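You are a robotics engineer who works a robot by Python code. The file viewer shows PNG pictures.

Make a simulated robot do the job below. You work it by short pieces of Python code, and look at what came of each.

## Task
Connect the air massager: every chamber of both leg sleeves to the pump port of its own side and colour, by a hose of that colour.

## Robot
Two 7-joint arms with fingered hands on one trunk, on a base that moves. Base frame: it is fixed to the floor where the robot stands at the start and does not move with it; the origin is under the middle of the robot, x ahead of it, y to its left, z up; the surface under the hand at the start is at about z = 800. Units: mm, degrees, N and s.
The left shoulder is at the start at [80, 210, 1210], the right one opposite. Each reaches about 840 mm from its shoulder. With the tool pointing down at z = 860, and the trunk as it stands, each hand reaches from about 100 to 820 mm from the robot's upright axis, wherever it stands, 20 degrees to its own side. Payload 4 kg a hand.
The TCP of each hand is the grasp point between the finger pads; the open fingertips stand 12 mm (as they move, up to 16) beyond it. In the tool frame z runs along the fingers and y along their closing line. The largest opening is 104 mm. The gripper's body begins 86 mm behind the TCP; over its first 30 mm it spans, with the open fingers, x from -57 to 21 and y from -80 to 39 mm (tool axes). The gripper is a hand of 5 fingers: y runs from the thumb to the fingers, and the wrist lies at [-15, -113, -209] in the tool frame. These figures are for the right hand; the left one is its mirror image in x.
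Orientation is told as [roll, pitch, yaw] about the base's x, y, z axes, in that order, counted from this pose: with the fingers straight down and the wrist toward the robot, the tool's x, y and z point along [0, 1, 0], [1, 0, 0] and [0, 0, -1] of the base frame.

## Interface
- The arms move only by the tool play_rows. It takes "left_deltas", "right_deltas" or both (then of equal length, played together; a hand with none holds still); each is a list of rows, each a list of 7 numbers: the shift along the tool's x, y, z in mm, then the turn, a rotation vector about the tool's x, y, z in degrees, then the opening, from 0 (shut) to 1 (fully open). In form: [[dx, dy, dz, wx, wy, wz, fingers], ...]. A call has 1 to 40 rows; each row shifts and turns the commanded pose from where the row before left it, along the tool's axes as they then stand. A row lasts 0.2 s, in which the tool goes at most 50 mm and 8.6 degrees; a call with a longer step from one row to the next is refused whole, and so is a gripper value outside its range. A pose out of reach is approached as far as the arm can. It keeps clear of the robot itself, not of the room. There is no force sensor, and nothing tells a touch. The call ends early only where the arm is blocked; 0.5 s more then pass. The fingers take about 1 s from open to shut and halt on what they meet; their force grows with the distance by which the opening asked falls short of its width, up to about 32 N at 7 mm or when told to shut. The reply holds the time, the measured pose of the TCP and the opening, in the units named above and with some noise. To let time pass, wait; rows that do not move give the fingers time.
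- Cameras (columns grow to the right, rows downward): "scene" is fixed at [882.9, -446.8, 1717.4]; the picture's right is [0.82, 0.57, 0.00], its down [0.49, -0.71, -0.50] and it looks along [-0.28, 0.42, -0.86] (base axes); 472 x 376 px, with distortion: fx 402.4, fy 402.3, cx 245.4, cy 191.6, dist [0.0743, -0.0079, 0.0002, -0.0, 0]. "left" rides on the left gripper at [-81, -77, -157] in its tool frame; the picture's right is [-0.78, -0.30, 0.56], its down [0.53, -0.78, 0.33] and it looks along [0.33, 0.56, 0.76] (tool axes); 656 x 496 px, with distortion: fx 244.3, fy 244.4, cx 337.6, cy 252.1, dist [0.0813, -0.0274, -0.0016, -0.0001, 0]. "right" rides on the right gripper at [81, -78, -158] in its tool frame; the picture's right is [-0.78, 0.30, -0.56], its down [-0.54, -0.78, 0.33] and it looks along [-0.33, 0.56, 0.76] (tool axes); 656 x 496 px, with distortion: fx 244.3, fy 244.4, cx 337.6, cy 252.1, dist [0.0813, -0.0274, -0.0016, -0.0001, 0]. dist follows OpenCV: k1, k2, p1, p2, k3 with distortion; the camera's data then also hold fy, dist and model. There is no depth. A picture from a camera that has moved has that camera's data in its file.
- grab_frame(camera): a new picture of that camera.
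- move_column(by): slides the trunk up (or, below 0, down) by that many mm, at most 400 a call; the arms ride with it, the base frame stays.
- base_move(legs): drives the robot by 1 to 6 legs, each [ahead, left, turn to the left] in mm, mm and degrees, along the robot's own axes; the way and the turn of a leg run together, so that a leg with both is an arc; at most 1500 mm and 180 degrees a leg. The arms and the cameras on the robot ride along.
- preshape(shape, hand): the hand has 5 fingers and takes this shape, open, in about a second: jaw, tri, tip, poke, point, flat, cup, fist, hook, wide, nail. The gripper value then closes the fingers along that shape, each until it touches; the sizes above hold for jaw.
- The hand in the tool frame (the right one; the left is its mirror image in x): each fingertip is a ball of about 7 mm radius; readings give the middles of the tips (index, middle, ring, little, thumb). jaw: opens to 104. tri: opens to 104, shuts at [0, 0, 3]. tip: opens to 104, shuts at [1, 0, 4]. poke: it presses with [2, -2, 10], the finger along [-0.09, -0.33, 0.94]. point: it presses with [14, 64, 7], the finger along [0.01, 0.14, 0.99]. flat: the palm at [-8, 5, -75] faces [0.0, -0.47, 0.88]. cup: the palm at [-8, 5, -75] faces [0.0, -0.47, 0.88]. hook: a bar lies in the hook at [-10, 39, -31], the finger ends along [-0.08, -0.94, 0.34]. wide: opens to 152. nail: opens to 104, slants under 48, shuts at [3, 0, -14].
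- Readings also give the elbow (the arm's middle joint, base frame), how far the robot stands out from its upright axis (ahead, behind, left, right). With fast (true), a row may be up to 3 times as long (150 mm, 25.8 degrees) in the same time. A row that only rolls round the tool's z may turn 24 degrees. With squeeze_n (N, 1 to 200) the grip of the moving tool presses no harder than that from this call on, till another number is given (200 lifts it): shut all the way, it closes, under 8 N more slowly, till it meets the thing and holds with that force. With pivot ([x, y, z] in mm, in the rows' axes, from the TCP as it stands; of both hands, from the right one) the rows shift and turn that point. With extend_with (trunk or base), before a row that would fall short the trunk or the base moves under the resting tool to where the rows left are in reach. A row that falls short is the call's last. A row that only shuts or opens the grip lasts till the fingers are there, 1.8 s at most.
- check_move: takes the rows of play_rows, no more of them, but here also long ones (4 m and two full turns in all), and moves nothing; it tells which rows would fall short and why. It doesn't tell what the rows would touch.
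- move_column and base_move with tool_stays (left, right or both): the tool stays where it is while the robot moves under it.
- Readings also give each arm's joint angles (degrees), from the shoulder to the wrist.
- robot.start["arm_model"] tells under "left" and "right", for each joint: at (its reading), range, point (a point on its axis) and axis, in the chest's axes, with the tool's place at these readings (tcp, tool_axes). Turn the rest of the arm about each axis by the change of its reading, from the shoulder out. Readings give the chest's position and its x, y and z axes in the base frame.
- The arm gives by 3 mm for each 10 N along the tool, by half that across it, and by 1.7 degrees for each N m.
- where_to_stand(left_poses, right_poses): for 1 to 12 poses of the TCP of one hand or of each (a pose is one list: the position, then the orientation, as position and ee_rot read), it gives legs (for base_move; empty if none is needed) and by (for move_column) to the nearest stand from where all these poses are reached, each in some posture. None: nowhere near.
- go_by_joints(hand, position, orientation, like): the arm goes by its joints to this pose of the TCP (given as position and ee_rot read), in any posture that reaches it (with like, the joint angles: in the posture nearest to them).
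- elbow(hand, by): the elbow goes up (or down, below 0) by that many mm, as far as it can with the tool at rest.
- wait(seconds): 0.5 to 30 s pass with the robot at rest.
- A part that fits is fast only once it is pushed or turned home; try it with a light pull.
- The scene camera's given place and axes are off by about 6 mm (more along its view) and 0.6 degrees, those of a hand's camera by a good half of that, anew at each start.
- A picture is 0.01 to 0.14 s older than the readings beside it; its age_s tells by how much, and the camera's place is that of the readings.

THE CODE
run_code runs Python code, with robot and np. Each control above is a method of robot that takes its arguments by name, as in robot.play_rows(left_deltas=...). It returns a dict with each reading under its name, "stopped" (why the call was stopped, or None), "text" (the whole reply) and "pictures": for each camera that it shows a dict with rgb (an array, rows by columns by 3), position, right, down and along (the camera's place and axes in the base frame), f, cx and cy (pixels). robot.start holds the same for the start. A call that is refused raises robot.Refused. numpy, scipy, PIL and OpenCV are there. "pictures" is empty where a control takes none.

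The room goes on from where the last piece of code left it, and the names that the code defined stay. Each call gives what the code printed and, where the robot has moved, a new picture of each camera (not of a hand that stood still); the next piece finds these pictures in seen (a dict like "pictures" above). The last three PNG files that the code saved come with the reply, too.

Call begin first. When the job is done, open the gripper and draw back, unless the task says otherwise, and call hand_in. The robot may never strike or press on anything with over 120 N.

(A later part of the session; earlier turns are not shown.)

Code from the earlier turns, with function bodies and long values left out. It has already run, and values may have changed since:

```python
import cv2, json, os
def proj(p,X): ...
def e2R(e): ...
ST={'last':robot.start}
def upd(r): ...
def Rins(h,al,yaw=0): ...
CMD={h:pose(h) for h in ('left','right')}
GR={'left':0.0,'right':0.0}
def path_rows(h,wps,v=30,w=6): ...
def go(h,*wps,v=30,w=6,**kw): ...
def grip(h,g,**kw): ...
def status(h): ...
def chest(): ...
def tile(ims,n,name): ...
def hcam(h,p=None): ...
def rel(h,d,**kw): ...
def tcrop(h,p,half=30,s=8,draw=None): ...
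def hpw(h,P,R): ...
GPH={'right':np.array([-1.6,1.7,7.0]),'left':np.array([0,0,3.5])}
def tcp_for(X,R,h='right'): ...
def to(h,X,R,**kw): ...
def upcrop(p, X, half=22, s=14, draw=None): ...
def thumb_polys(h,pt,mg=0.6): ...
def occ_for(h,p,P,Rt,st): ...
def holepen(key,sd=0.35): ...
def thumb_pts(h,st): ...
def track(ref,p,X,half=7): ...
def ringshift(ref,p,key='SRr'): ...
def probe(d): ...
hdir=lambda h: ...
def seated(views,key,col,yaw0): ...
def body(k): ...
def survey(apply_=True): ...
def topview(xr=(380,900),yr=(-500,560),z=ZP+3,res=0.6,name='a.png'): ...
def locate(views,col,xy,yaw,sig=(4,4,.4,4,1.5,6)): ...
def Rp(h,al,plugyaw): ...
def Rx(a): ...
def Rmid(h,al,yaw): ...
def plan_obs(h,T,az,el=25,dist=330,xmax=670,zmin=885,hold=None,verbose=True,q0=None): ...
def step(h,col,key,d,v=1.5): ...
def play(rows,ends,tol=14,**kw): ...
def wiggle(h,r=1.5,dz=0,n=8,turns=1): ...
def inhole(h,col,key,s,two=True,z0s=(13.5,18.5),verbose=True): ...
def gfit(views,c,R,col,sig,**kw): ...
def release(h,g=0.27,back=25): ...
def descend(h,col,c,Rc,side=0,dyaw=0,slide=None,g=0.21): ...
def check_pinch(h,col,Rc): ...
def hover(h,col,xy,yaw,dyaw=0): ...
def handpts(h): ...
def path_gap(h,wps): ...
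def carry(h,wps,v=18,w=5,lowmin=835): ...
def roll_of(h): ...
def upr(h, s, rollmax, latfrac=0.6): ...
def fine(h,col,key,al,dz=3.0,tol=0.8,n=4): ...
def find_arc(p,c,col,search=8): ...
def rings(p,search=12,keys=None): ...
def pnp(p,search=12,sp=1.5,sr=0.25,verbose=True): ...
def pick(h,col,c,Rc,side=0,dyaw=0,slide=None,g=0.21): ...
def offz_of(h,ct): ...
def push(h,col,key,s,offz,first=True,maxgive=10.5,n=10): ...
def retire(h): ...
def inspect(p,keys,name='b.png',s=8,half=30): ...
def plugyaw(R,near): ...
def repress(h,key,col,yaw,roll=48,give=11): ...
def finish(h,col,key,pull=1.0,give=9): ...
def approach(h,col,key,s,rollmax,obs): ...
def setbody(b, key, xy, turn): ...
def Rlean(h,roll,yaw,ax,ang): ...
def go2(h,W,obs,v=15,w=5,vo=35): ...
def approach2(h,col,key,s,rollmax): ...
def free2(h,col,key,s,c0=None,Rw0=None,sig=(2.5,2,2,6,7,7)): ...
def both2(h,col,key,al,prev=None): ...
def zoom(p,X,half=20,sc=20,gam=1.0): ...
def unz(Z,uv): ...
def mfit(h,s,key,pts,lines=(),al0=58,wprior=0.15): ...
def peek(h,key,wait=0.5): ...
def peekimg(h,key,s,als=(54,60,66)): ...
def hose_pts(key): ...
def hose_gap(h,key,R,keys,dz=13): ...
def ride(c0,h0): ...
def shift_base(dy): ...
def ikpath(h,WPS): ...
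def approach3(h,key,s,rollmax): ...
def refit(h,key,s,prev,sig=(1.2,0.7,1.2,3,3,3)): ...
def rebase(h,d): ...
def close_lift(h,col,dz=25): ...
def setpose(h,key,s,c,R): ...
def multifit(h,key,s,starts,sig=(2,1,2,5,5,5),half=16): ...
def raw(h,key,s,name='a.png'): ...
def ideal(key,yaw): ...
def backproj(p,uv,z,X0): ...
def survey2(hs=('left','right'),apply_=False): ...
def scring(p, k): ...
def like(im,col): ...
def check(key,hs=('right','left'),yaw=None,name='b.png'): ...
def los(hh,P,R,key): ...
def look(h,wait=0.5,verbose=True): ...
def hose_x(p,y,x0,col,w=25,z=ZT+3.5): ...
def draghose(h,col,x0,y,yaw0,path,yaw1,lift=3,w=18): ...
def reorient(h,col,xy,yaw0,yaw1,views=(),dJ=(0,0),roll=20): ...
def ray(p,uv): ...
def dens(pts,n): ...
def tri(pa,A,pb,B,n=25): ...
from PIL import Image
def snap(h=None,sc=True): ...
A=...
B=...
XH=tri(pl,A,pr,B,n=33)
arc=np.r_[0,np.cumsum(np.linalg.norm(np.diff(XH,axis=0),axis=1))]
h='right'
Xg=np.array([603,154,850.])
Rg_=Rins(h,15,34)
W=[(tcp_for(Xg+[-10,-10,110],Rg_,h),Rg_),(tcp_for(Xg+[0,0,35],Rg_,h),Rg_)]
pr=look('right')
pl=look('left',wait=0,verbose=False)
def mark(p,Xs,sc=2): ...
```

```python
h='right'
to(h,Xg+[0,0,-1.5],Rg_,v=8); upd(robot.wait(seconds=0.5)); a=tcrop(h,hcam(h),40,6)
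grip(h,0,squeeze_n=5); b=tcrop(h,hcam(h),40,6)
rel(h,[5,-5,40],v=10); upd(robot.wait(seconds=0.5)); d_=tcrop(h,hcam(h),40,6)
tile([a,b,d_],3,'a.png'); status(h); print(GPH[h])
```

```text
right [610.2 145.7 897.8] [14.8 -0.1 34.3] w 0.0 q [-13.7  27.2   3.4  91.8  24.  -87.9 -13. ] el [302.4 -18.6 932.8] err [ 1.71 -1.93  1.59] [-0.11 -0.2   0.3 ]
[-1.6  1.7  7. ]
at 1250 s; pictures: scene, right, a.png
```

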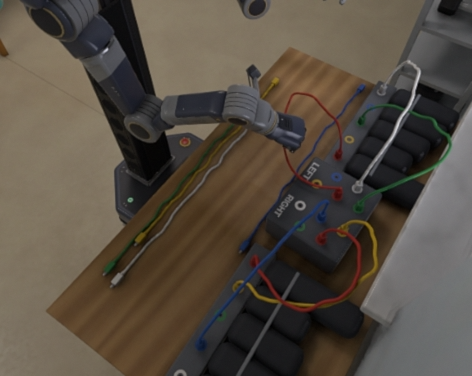

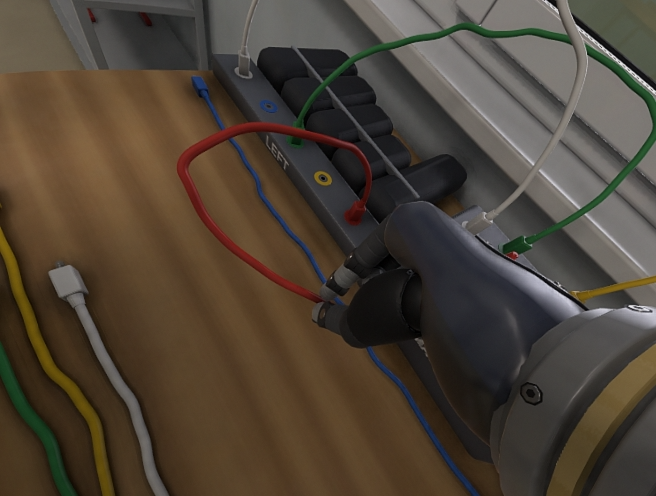

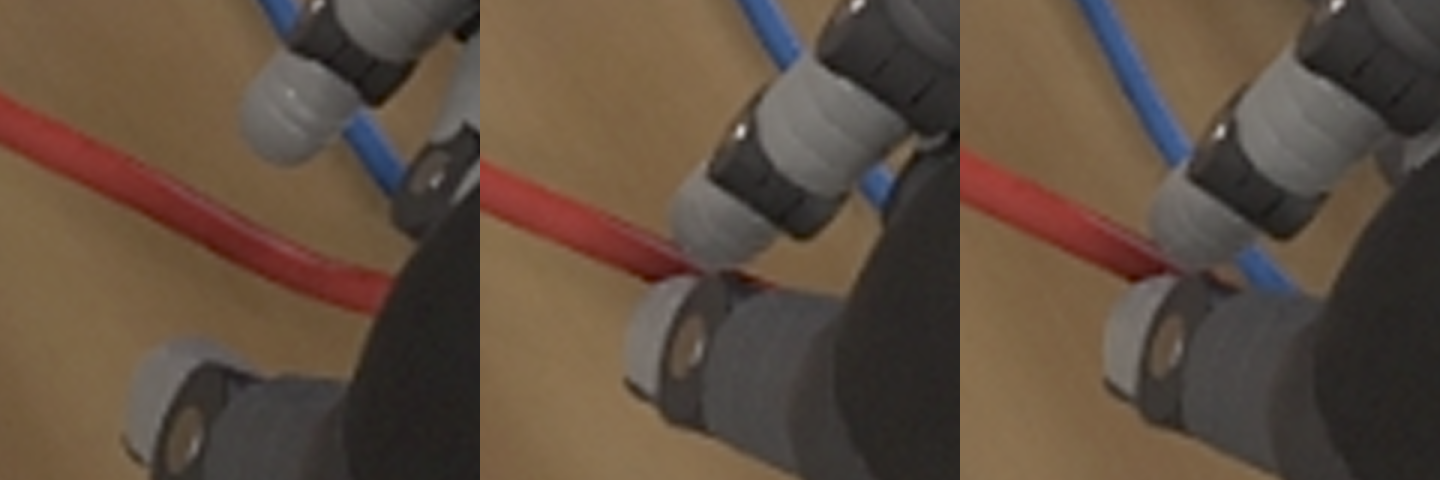

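```python
h='right'
wp=[([615,140,950],Rins(h,15,34)),([640,130,1020],Rins(h,12,30)),([685,115,1075],Rins(h,10,25)),([745,100,1112],Rins(h,10,20)),([796,90,1121],Rins(h,10,15))]
W=[(tcp_for(X,R,h),R) for X,R in wp]; rows,end=path_rows(h,W,40,7); print(robot.check_move(right_deltas=rows[:40])['text'][:600])
carry(h,wp,v=14)
upd(robot.wait(seconds=1.0)); snap()
```

```text
every row is in reach
right fingertips at the last pose, as now bent (base frame): [[796.0, 94.0, 1127.0], [795.0, 73.0, 1186.0], [798.0, 55.0, 1190.0], [800.0, 43.0, 1193.0], [781.0, 88.0, 1127.0]]
path gap, low 352 954
right [ 793.8   90.8 1133.2] [ 9.9 -0.1 15.3] w 0.0 q [ -7.5  78.9   2.3  50.3  10.8 -92.9  -1.3] el [ 473.6   -8.  1135.5] err [-0.46  0.89  5.03] [-0.07 -0.12  0.3 ]
at 1257 s; pictures: scene, right, a.png, b.png, c.png
```

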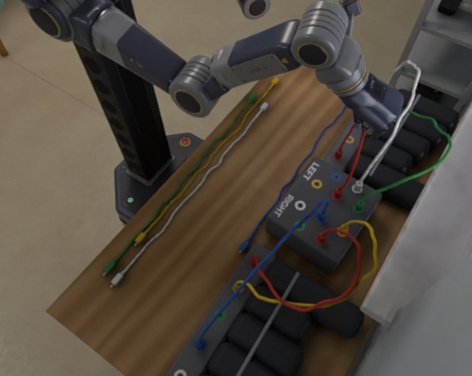

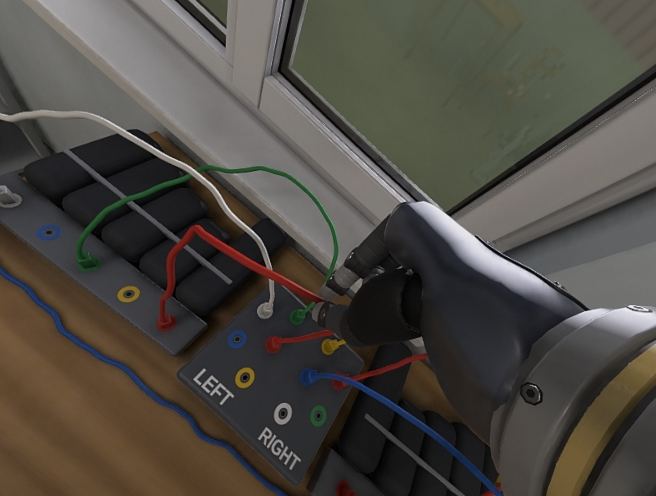

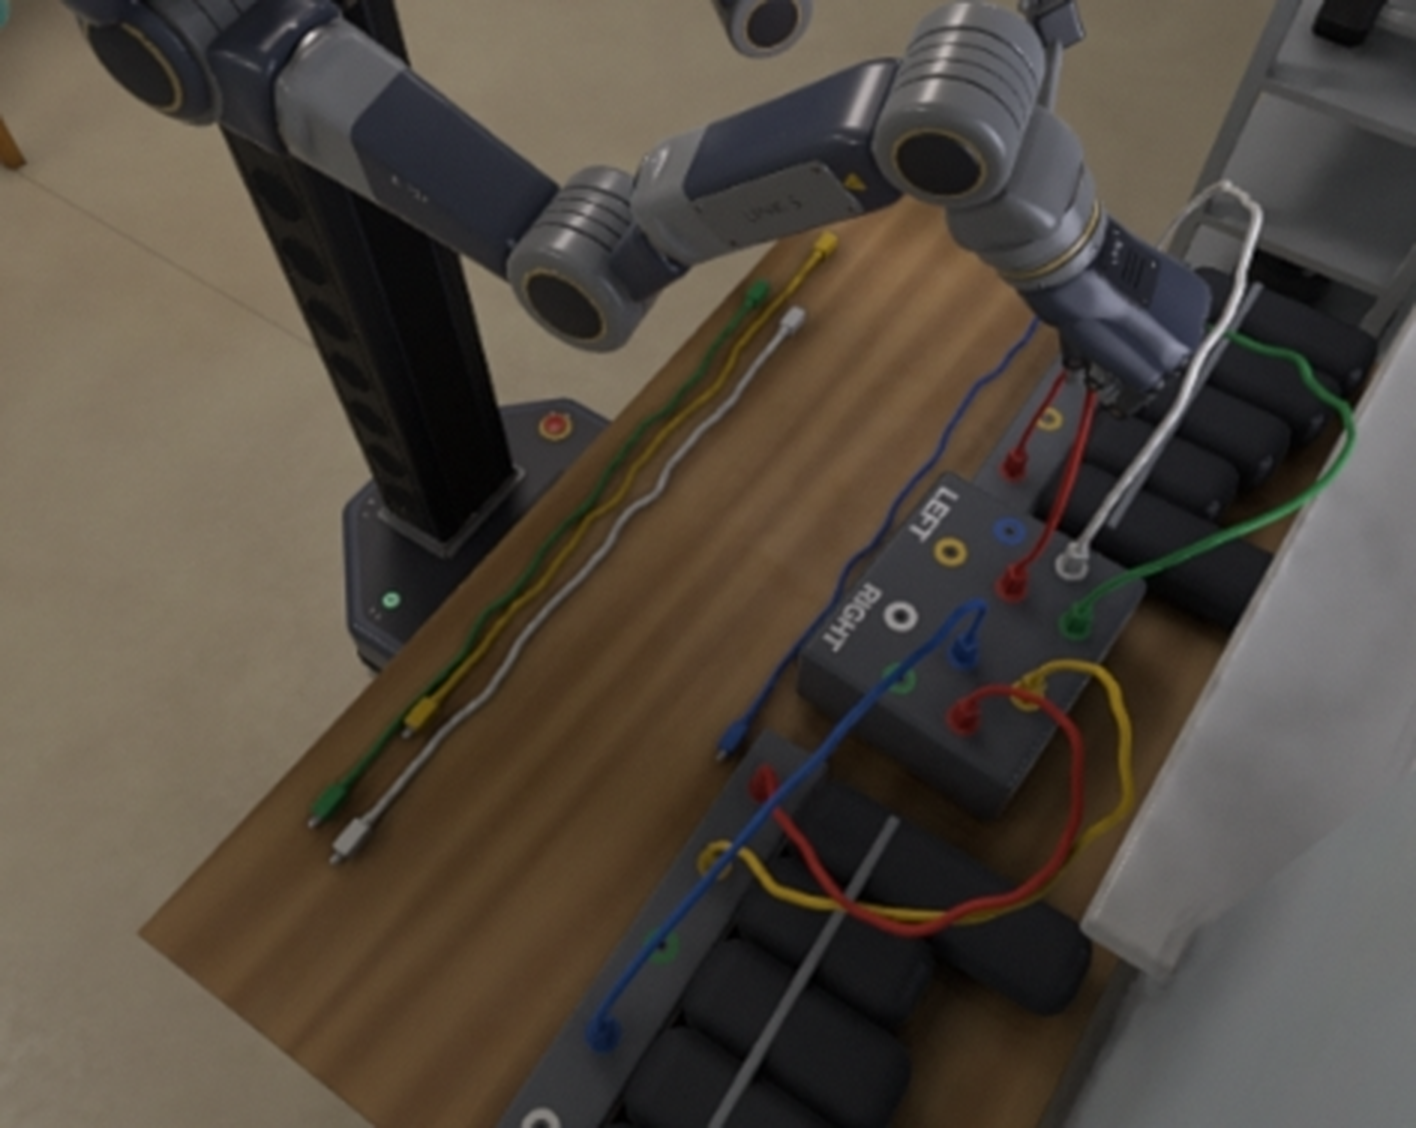

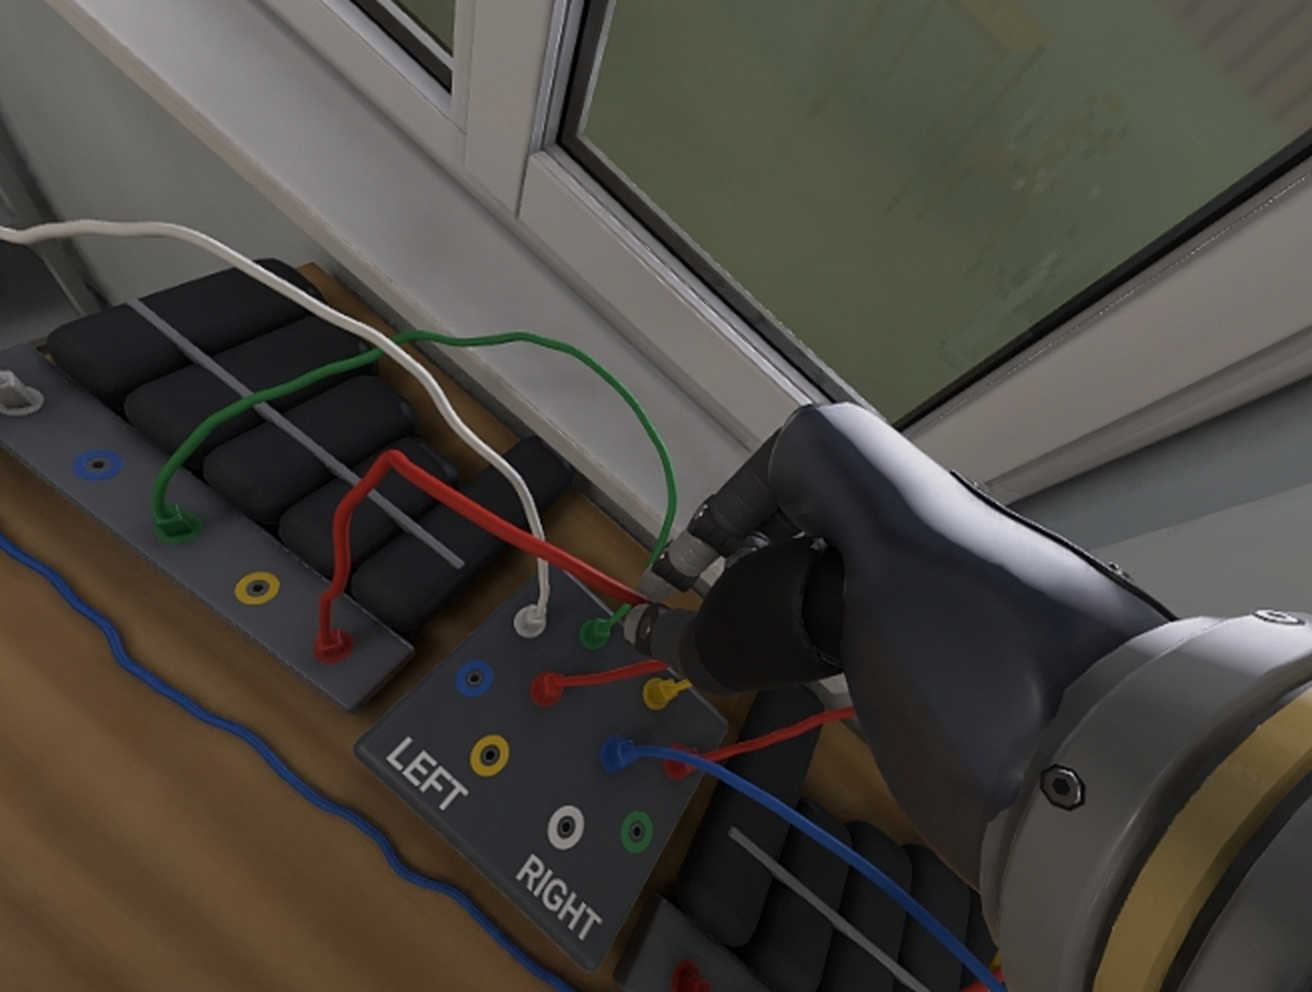

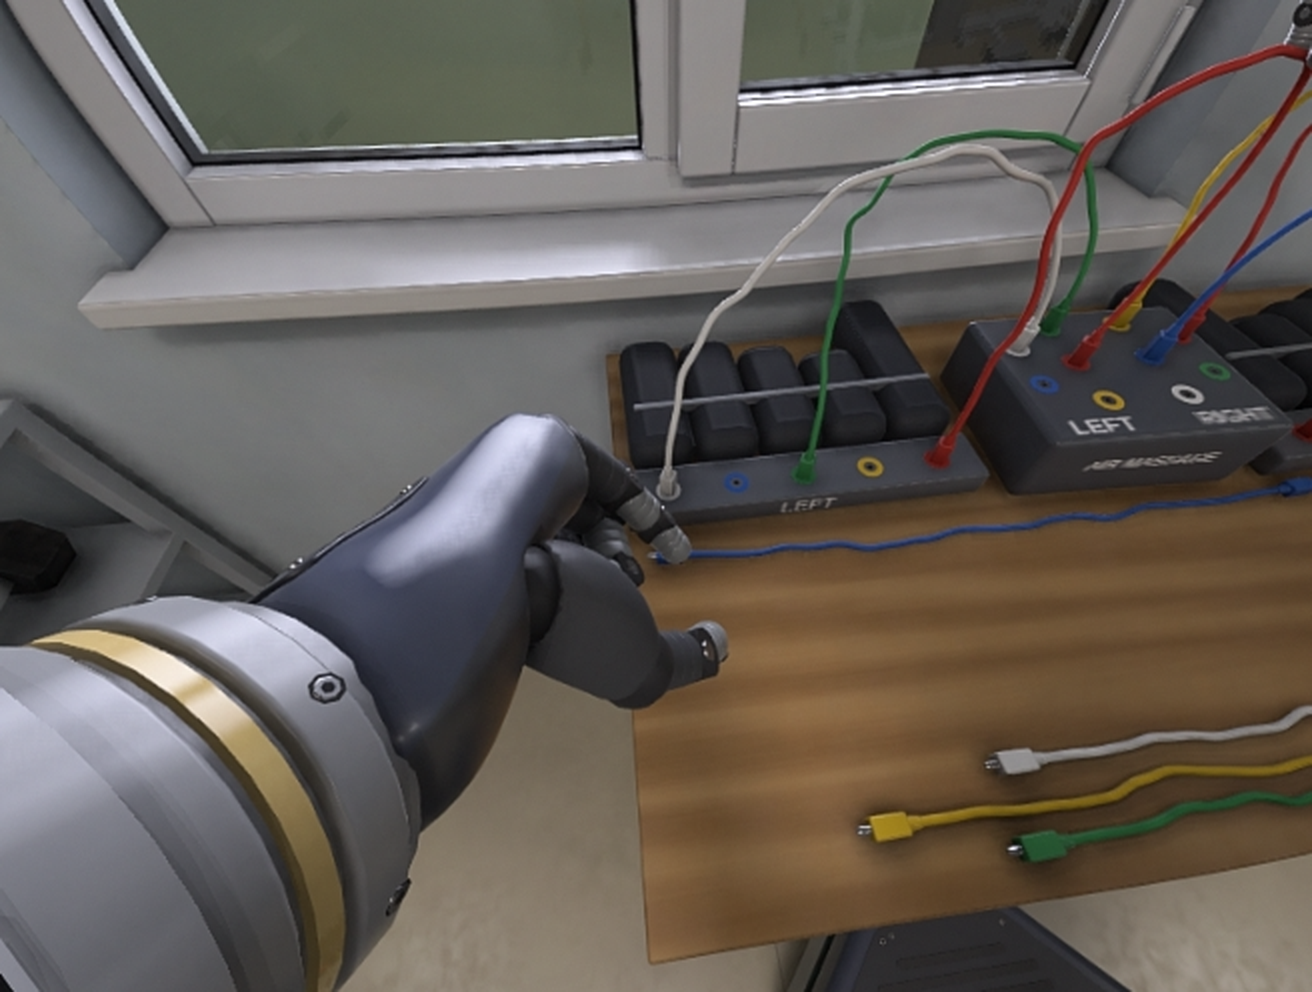

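```python
h='right'
wp=[([835,100,1108],Rins(h,20,12)),([872,105,1088],Rins(h,25,10))]
W=[(tcp_for(X,R,h),R) for X,R in wp]; rows,end=path_rows(h,W,40,7); print(robot.check_move(right_deltas=rows[:40])['text'][:600])
carry(h,wp,v=10)
upd(robot.wait(seconds=1.0))
Image.fromarray(hcam('left')['rgb']).resize((1312,992),Image.LANCZOS).save('d.png')
grip(h,0.3,squeeze_n=200); upd(robot.wait(seconds=1.0))
go(h,(CMD[h][0]+[-20,-25,70],),v=12); upd(robot.wait(seconds=1.0))
go(h,([640,20,1170],Rins(h,30,0)),([560,0,1080],Rins(h,35,-10)),v=25); upd(robot.wait(seconds=2.0)); status(h)
snap()
```

```text
every row is in reach
right fingertips at the last pose, as now bent (base frame): [[872.0, 109.0, 1095.0], [872.0, 73.0, 1146.0], [874.0, 55.0, 1146.0], [875.0, 42.0, 1145.0], [857.0, 104.0, 1094.0]]
path gap, low 452 1145
right [ 870.2  105.1 1097.7] [24.9 -0.1 10. ] w 0.0 q [ -4.2  89.8   9.9  14.6  16.5 -69.1  -1.6] el [ 486.1  -19.7 1191.4] err [-0.39  1.88  2.68] [-0.08 -0.12 -0.  ]
right [ 559.7   -0.6 1082.9] [35.  -0.1 -9.8] w 30.6 q [  30.6   37.9  -17.1  123.8   42.5 -109.4   42.5] el [ 329.6 -140.   961. ] err [-0.3 -0.6  2.9] [-0.02 -0.1   0.2 ]
at 1272 s; pictures: scene, right, a.png, b.png, c.png
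```

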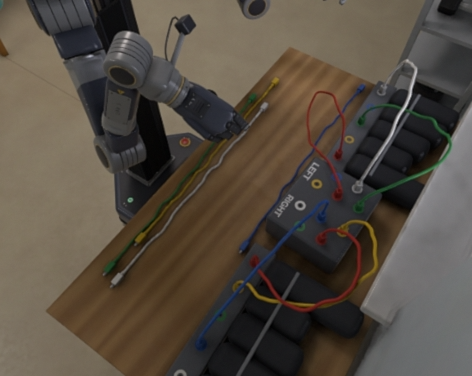

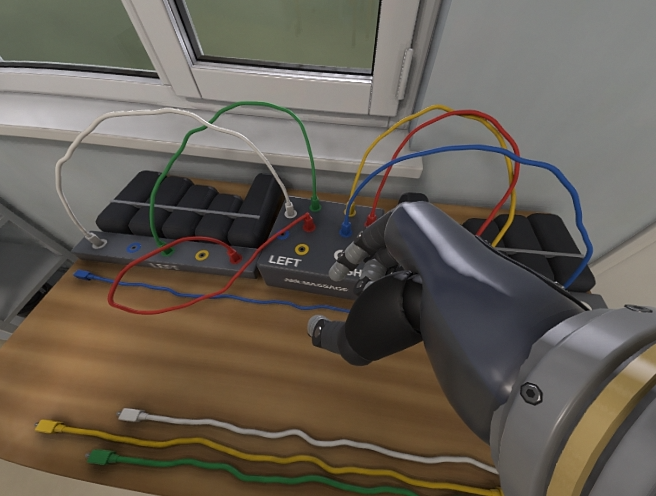

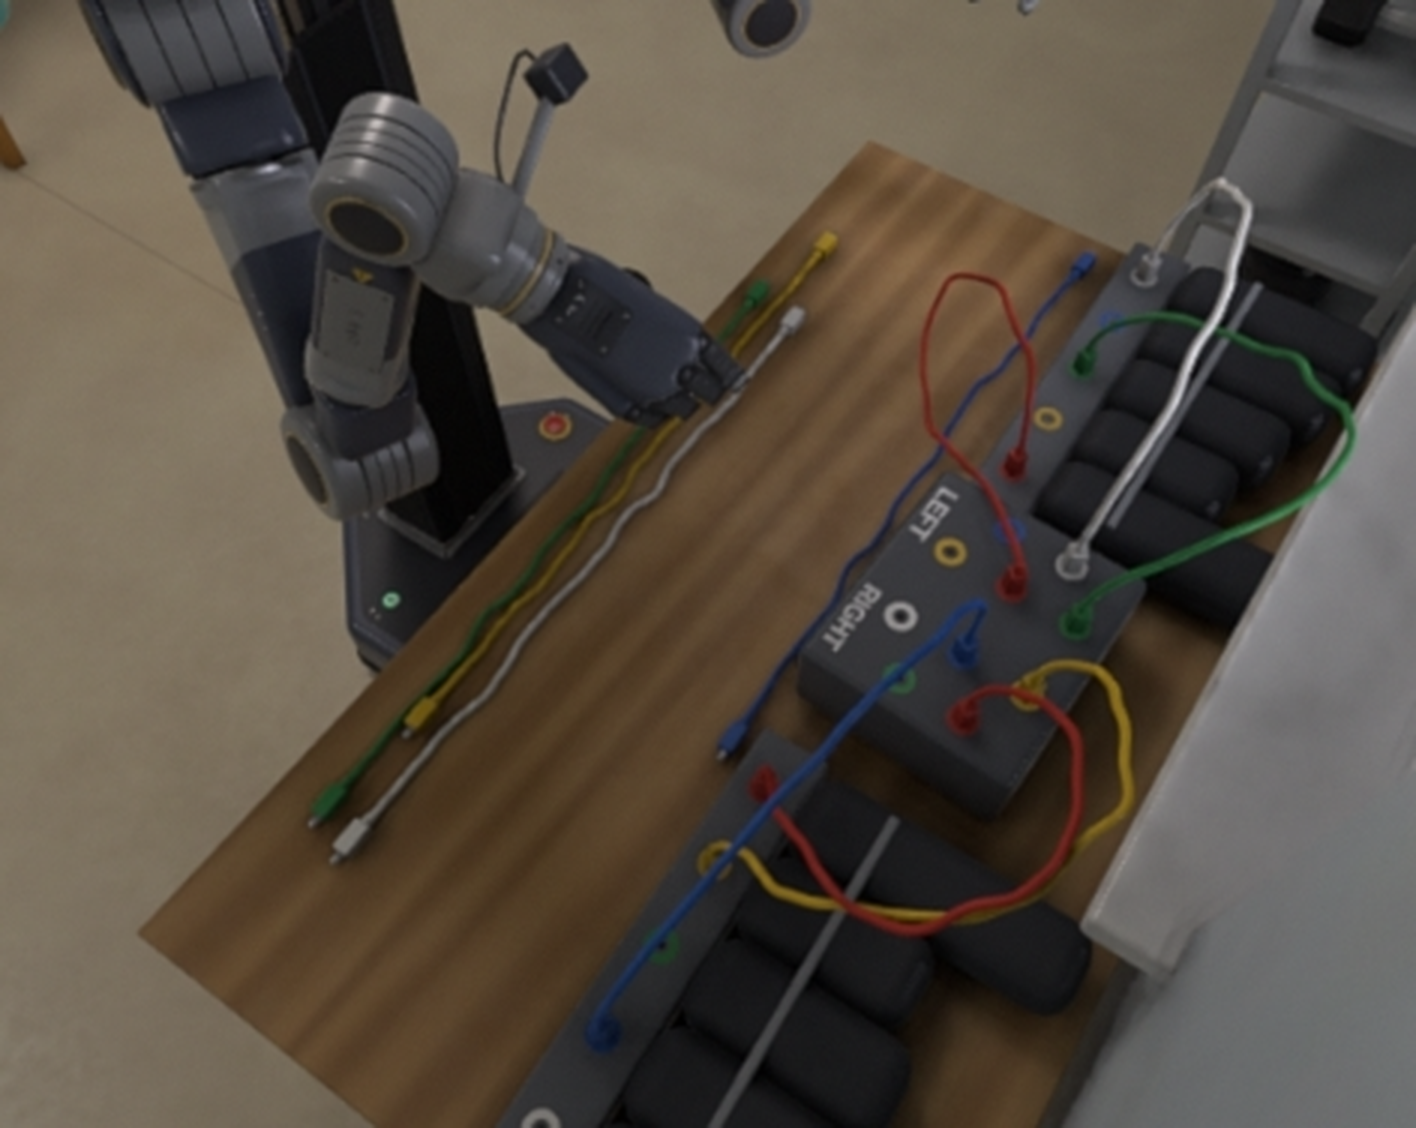

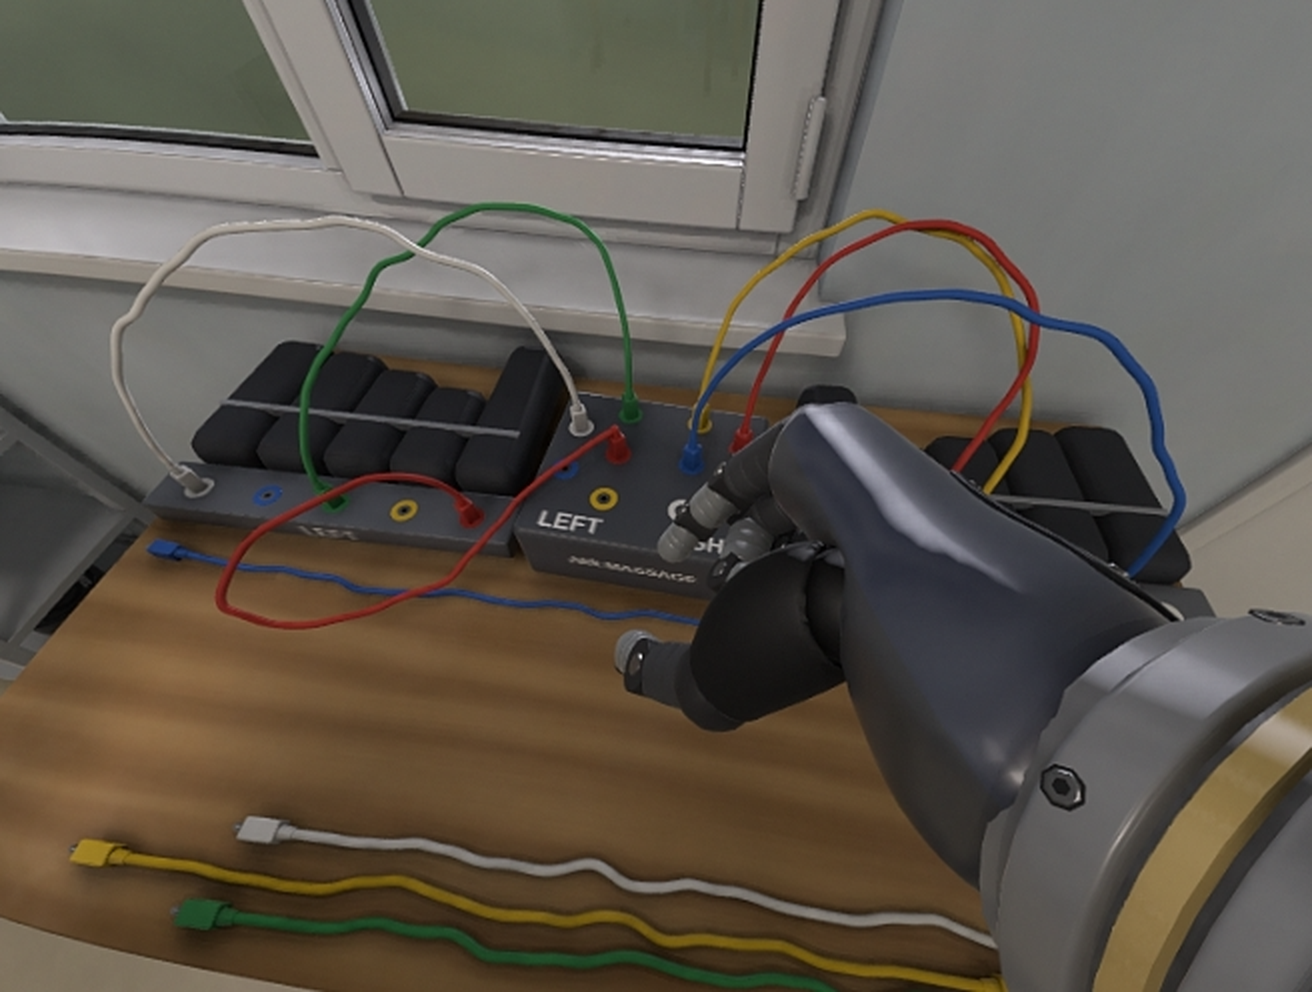

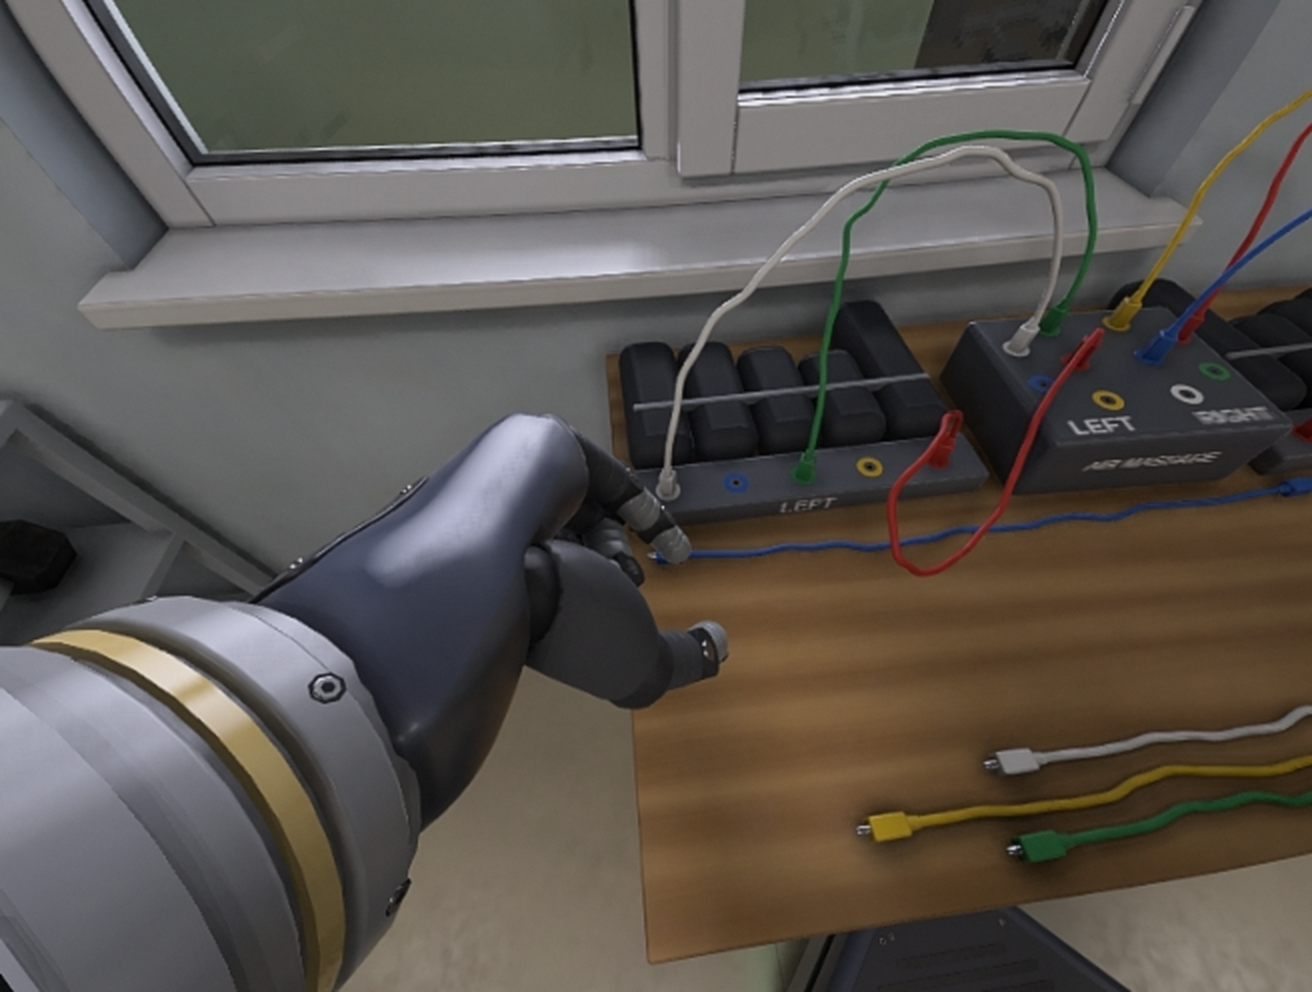

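```python
pr=look('right',wait=0,verbose=False); pl=look('left',wait=0,verbose=False)
ps=robot.grab_frame(camera='scene')['pictures']['scene']
def px(L,sc=2): return (np.array(L,float)+0.5)/sc-0.5
A=px([(1100,332),(1080,365),(1052,398),(1030,445),(1010,490),(990,528),(960,555),(925,573),(903,560),(893,520),(900,482),(925,455),(945,430),(953,413)])
B=px([(615,428),(580,450),(540,480),(510,515),(480,550),(445,580),(390,603),(330,623),(270,625),(222,610),(228,575),(250,540),(300,508),(350,487),(400,477),(440,485),(462,500)])
XR=tri(pr,B,pl,A,n=30)
A=px([(670,470),(675,420),(683,370),(705,330),(722,305),(745,290),(780,245),(820,210),(860,180),(920,162),(975,148),(1005,165),(1045,180),(1058,220),(1053,280),(1035,325)])
B=px([(175,470),(145,440),(122,390),(115,335),(135,305),(160,275),(200,238),(260,227),(335,220),(390,235),(430,255),(485,270),(530,310),(560,360),(577,405)])
XW=tri(pr,B,pl,A,n=24)
A=px([(810,455),(820,420),(825,360),(840,290),(848,225),(875,195),(905,160),(950,138),(1000,133),(1050,137),(1082,152),(1091,200),(1090,250),(1062,305)])
B=px([(325,490),(308,455),(305,390),(325,350),(355,305),(375,268),(410,252),(440,225),(490,206),(540,210),(585,228),(610,270),(625,330),(630,395)])
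XG=tri(pr,B,pl,A,n=24)
for nm,X in (('red',XR),('white',XW),('green',XG)):
    arc=np.r_[0,np.cumsum(np.linalg.norm(np.diff(X,axis=0),axis=1))]; print(nm,' '.join('%d:(%d,%d,%d)'%(a_,*x_) for a_,x_ in zip(arc,X)))
im=np.array(Image.fromarray(ps['rgb']).resize((1416,1128),Image.LANCZOS))
for X in (XR,XW,XG):
    for u in (proj(ps,X)+0.5)*3-0.5: cv2.circle(im,tuple(np.round(u).astype(int)),2,(0,255,255),-1)
Image.fromarray(im).save('a.png')
```

```text
red 0:(796,79,916) 25:(776,97,914) 50:(760,114,910) 75:(748,133,899) 99:(733,149,887) 124:(715,161,876) 148:(698,174,865) 172:(681,188,855) 194:(664,201,849) 215:(648,215,847) 235:(636,230,849) 255:(625,247,850) 275:(615,264,848) 293:(605,280,849) 310:(599,295,853) 326:(594,307,862) 345:(589,321,872) 361:(589,334,884) 378:(602,343,890) 399:(621,341,899) 418:(637,336,907) 436:(651,326,912) 456:(662,311,918) 475:(673,296,922) 493:(685,282,922) 511:(699,271,918) 530:(712,259,911) 551:(724,247,899) 577:(734,236,878) 609:(740,228,847)
white 0:(730,501,856) 31:(731,498,888) 60:(738,494,915) 89:(749,490,941) 120:(758,478,969) 152:(768,460,993) 191:(775,428,1015) 217:(788,410,1029) 248:(797,385,1045) 273:(807,365,1054) 293:(818,349,1054) 317:(823,325,1057) 345:(823,297,1063) 375:(819,269,1068) 393:(828,254,1062) 412:(830,237,1053) 435:(825,215,1047) 456:(831,196,1040) 478:(839,179,1030) 500:(839,162,1015) 525:(837,149,995) 550:(832,138,973) 579:(827,129,946) 612:(822,123,913)
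green 0:(732,361,848) 31:(739,360,878) 58:(751,359,903) 85:(767,357,924) 110:(785,351,941) 135:(805,342,954) 161:(828,334,963) 188:(853,328,971) 215:(876,322,984) 240:(894,308,994) 266:(912,289,996) 292:(926,270,1008) 319:(939,250,1019) 346:(946,224,1026) 375:(945,196,1030) 402:(943,169,1030) 431:(934,141,1031) 461:(918,116,1028) 487:(901,100,1018) 509:(890,91,1000) 532:(878,84,982) 556:(865,78,963) 581:(854,75,941) 616:(853,76,906)
at 1272 s; pictures: a.png
```

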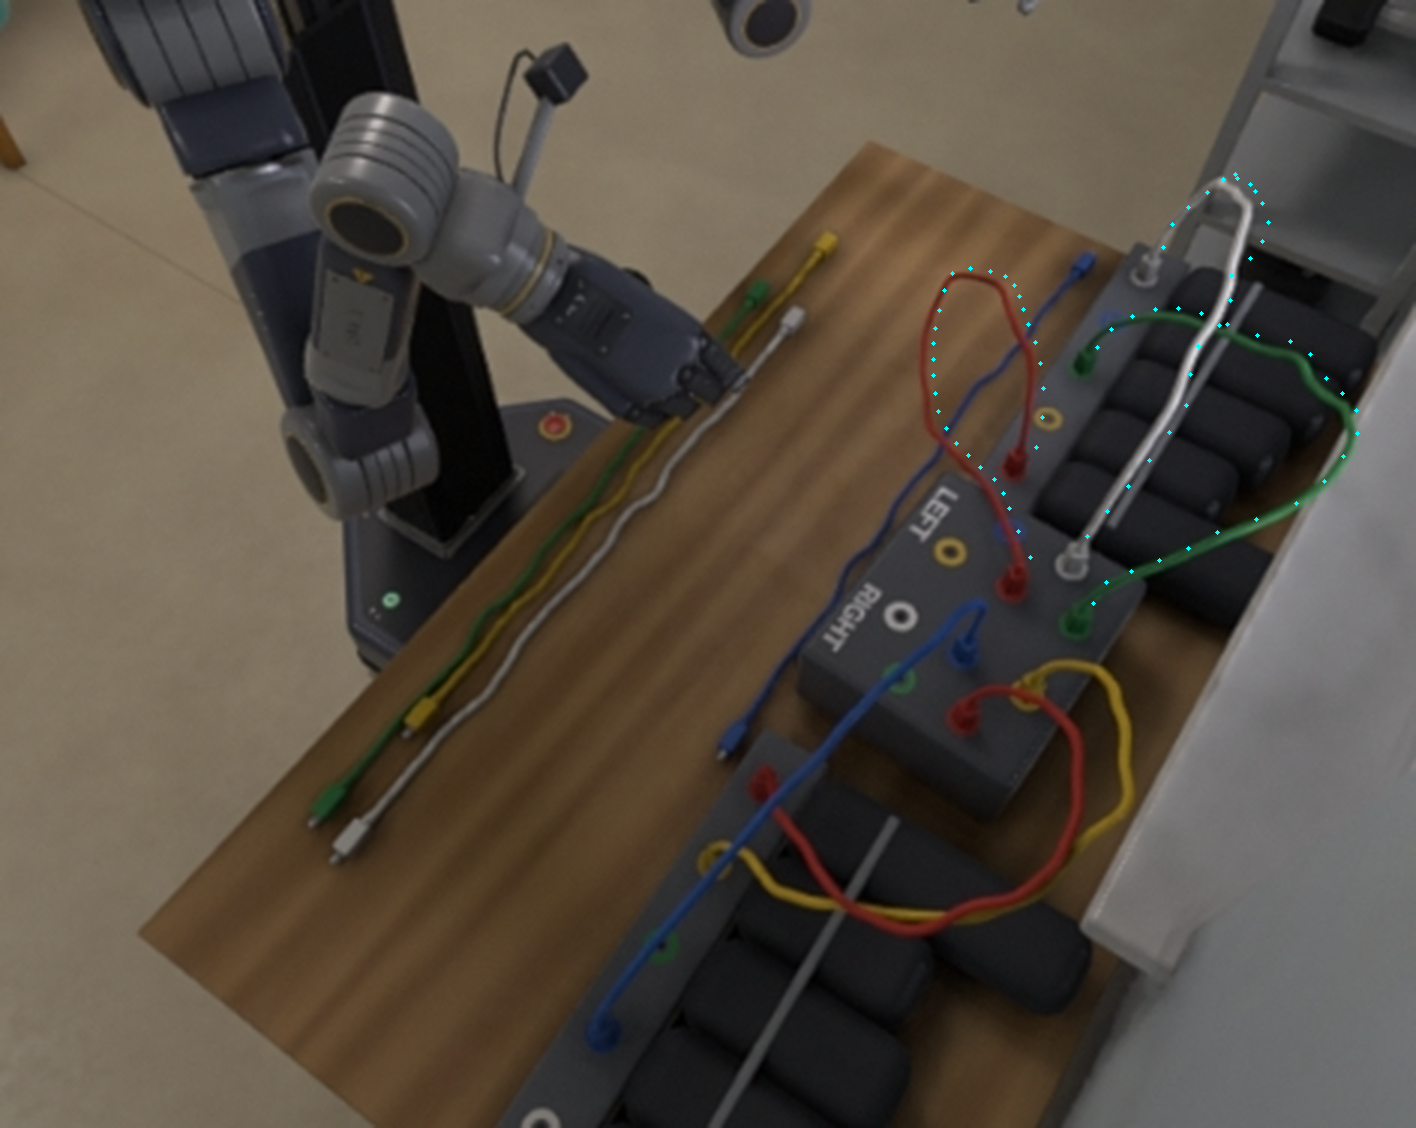

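View d.png

```text
The path d.png is not an absolute path, it should start with `/`. Maybe you meant /d.png?
```

```python
Image.open('d.png').crop((850,0,1312,520)).resize((1386,1560),Image.LANCZOS).save('a.png')
print(chest(), ST['last']['right_fingertips'])
```

```text
[ 108.5  161.8 1210.4] [[0.3, 23.4, 3.9], [-7.7, -4.4, -47.3], [-25.2, -7.1, -55.5], [-36.5, -7.7, -61.4], [0.7, -23.8, 2.6]]
at 1272 s; pictures: a.png
```

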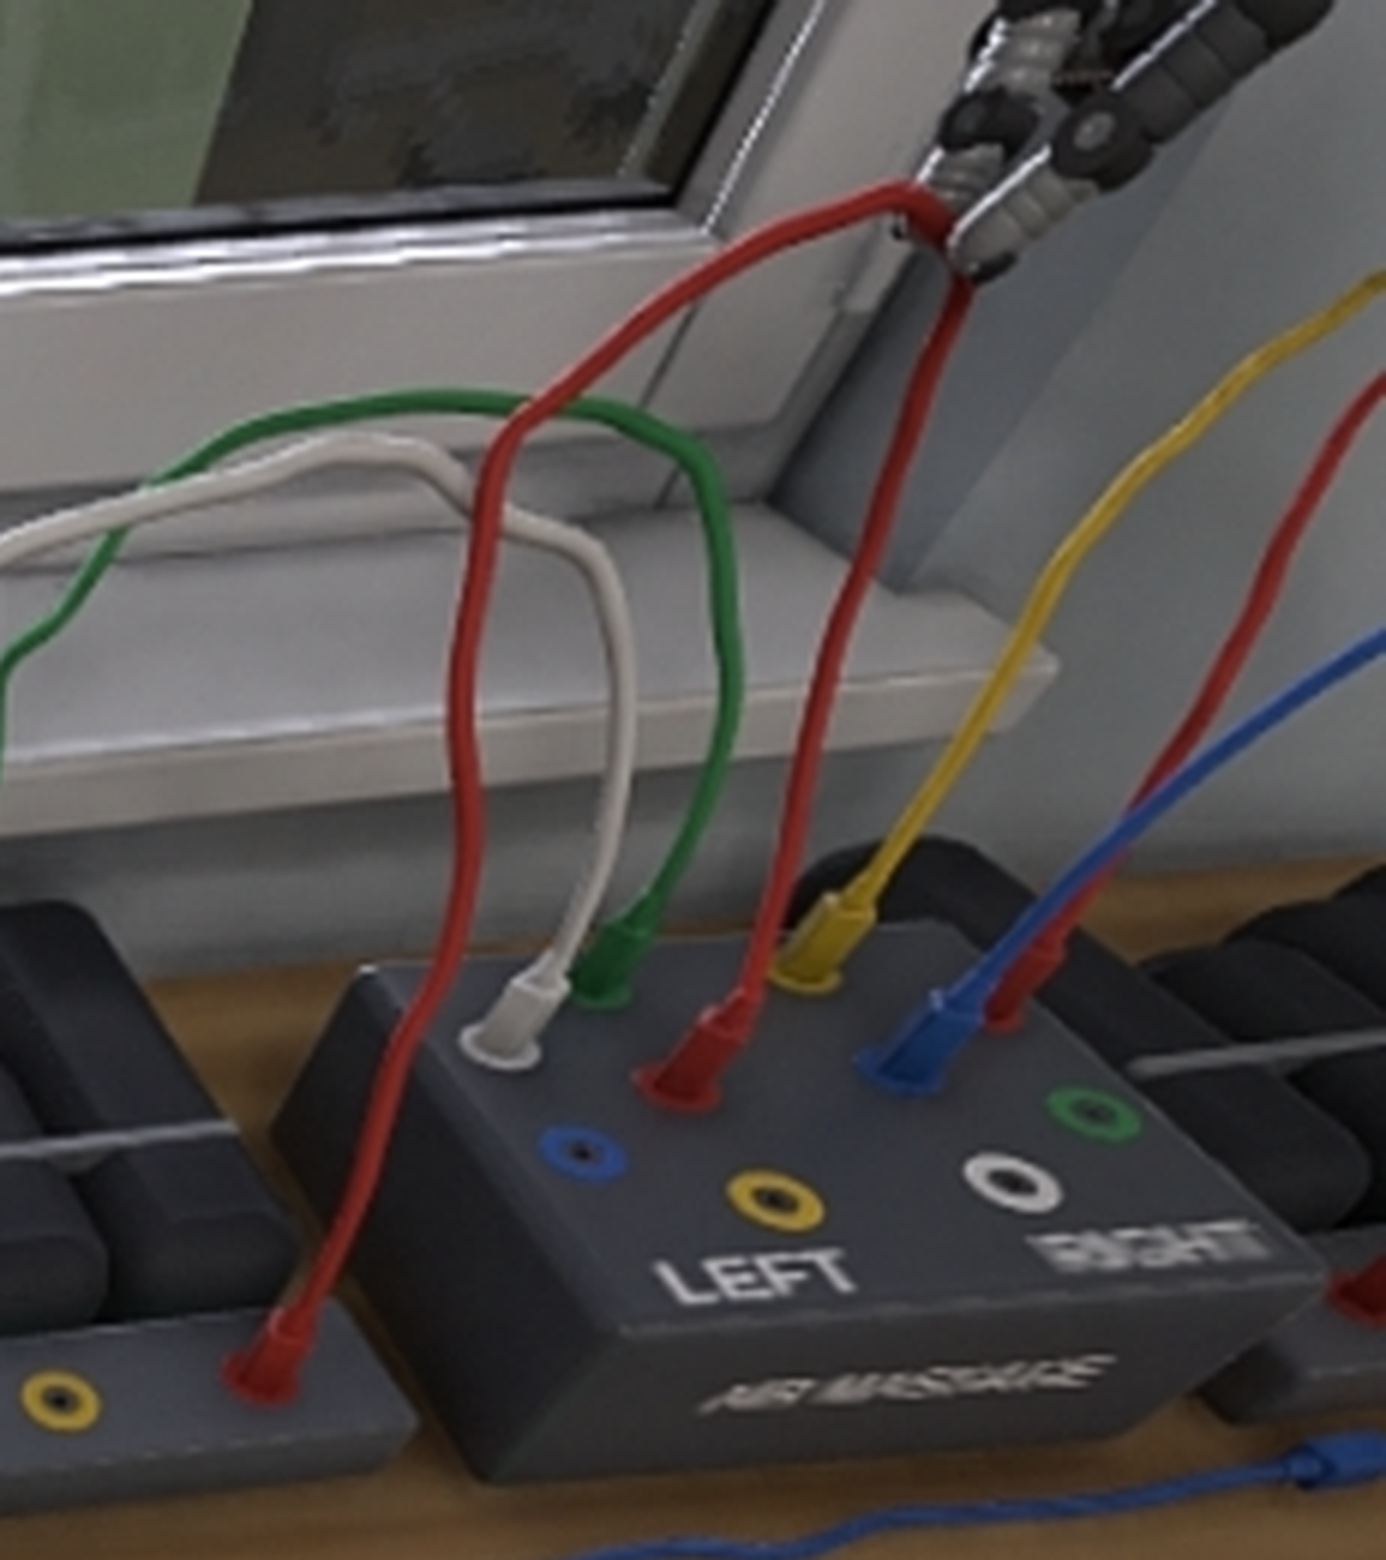

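```python
h='left'
RA=e2R([12,-35,22]); RB=e2R([0,-45,25]); RC=e2R([-10,-45,20])
Xg=np.array([598,298,854.])
WPS=[([570,330,980],RA),(Xg+[-20,-8,35],RA),(Xg,RA),([610,280,950],RA),([670,255,1040],RB),([760,235,1060],RC),([815,245,1005],RC),([860,270,945],RB),([890,300,915],RB)]
print(ikpath(h,WPS))
for X,R in WPS:
    P=tcp_for(X,R,h); Y,r=hpw(h,P,R); print(np.round(X),[round(float((np.linalg.norm(Y[:,None]-dens3[None],axis=2)-r[:,None]).min())) for dens3 in (XW,XG)],'low',(Y[7:,2]-r[7:]).min().round())
print(path_gap(h,[(tcp_for(X,R,h),R) for X,R in WPS]))
```

```text
[570, 330, 980] [-31.   5.  -6. 118. -64. -83.  43.] 0.0 29.2
[578. 290. 889.] [-37.   2.  -6. 101. -69. -80.  63.] 0.0 34.9
[598. 298. 854.] [-35.   2.  -4.  94. -70. -74.  68.] 0.0 40.9
[610, 280, 950] [-53.  13.  15. 102. -69. -79.  49.] 0.0 35.7
[670, 255, 1040] [-50.  23.  16. 101. -70. -67.  48.] 0.0 45.8
[760, 235, 1060] [-38.  33.  17.  91. -51. -49.  41.] 0.0 55.6
[815, 245, 1005] [-30.  35.  13.  76. -56. -39.  53.] 0.0 71.4
[860, 270, 945] [-22.  44.   0.  48. -77. -48.  79.] 0.0 46.0
[890, 300, 915] [-12.  49. -16.  35. -73. -46.  92.] 0.0 33.0
True
[570 330 980] [208, 183] low 1021.0
[578. 290. 889.] [240, 156] low 930.0
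[598. 298. 854.] [223, 129] low 895.0
[610 280 950] [209, 152] low 991.0
[ 670  255 1040] [132, 170] low 1060.0
[ 760  235 1060] [50, 147] low 1077.0
[ 815  245 1005] [17, 86] low 1022.0
[860 270 945] [15, 32] low 965.0
[890 300 915] [48, -4] low 935.0
(68, 895)
at 1272 s; pictures: none, as the robot has not moved
```

```python
h='left'
go('right',([540,-70,1060],Rins('right',38,-15)),v=25)
GR[h]=0.25
go(h,*[(tcp_for(X,R,h),R) for X,R in WPS[:2]],v=20); status(h)
pl=look('left'); pr=look('right',wait=0,verbose=False)
Image.fromarray(mark(pl,XR)).save('a.png'); Image.fromarray(mark(pr,XR)).save('b.png')
```

```text
left [571.8 283.7 894.1] [ 11.4 -35.3  22.6] w 28.0 q [ 13.3   4.4 -60.5 101.2 -67.3 -84.4  64.6] el [194.9 391.5 909.1] err [-3.95 -3.7   1.78] [-0.34 -0.46  0.25]
pnp left SLy SLr~ SLg~ SLb~ shift [ 0.43 -2.53 -2.33] rot [0.07 0.16 0.26] rms 0.18
left true tcp [575.44 281.96 891.41] [ 11.53 -35.17  22.29] off [-0.31 -5.45 -0.91]
at 1278 s; pictures: scene, right, left, a.png, b.png
```

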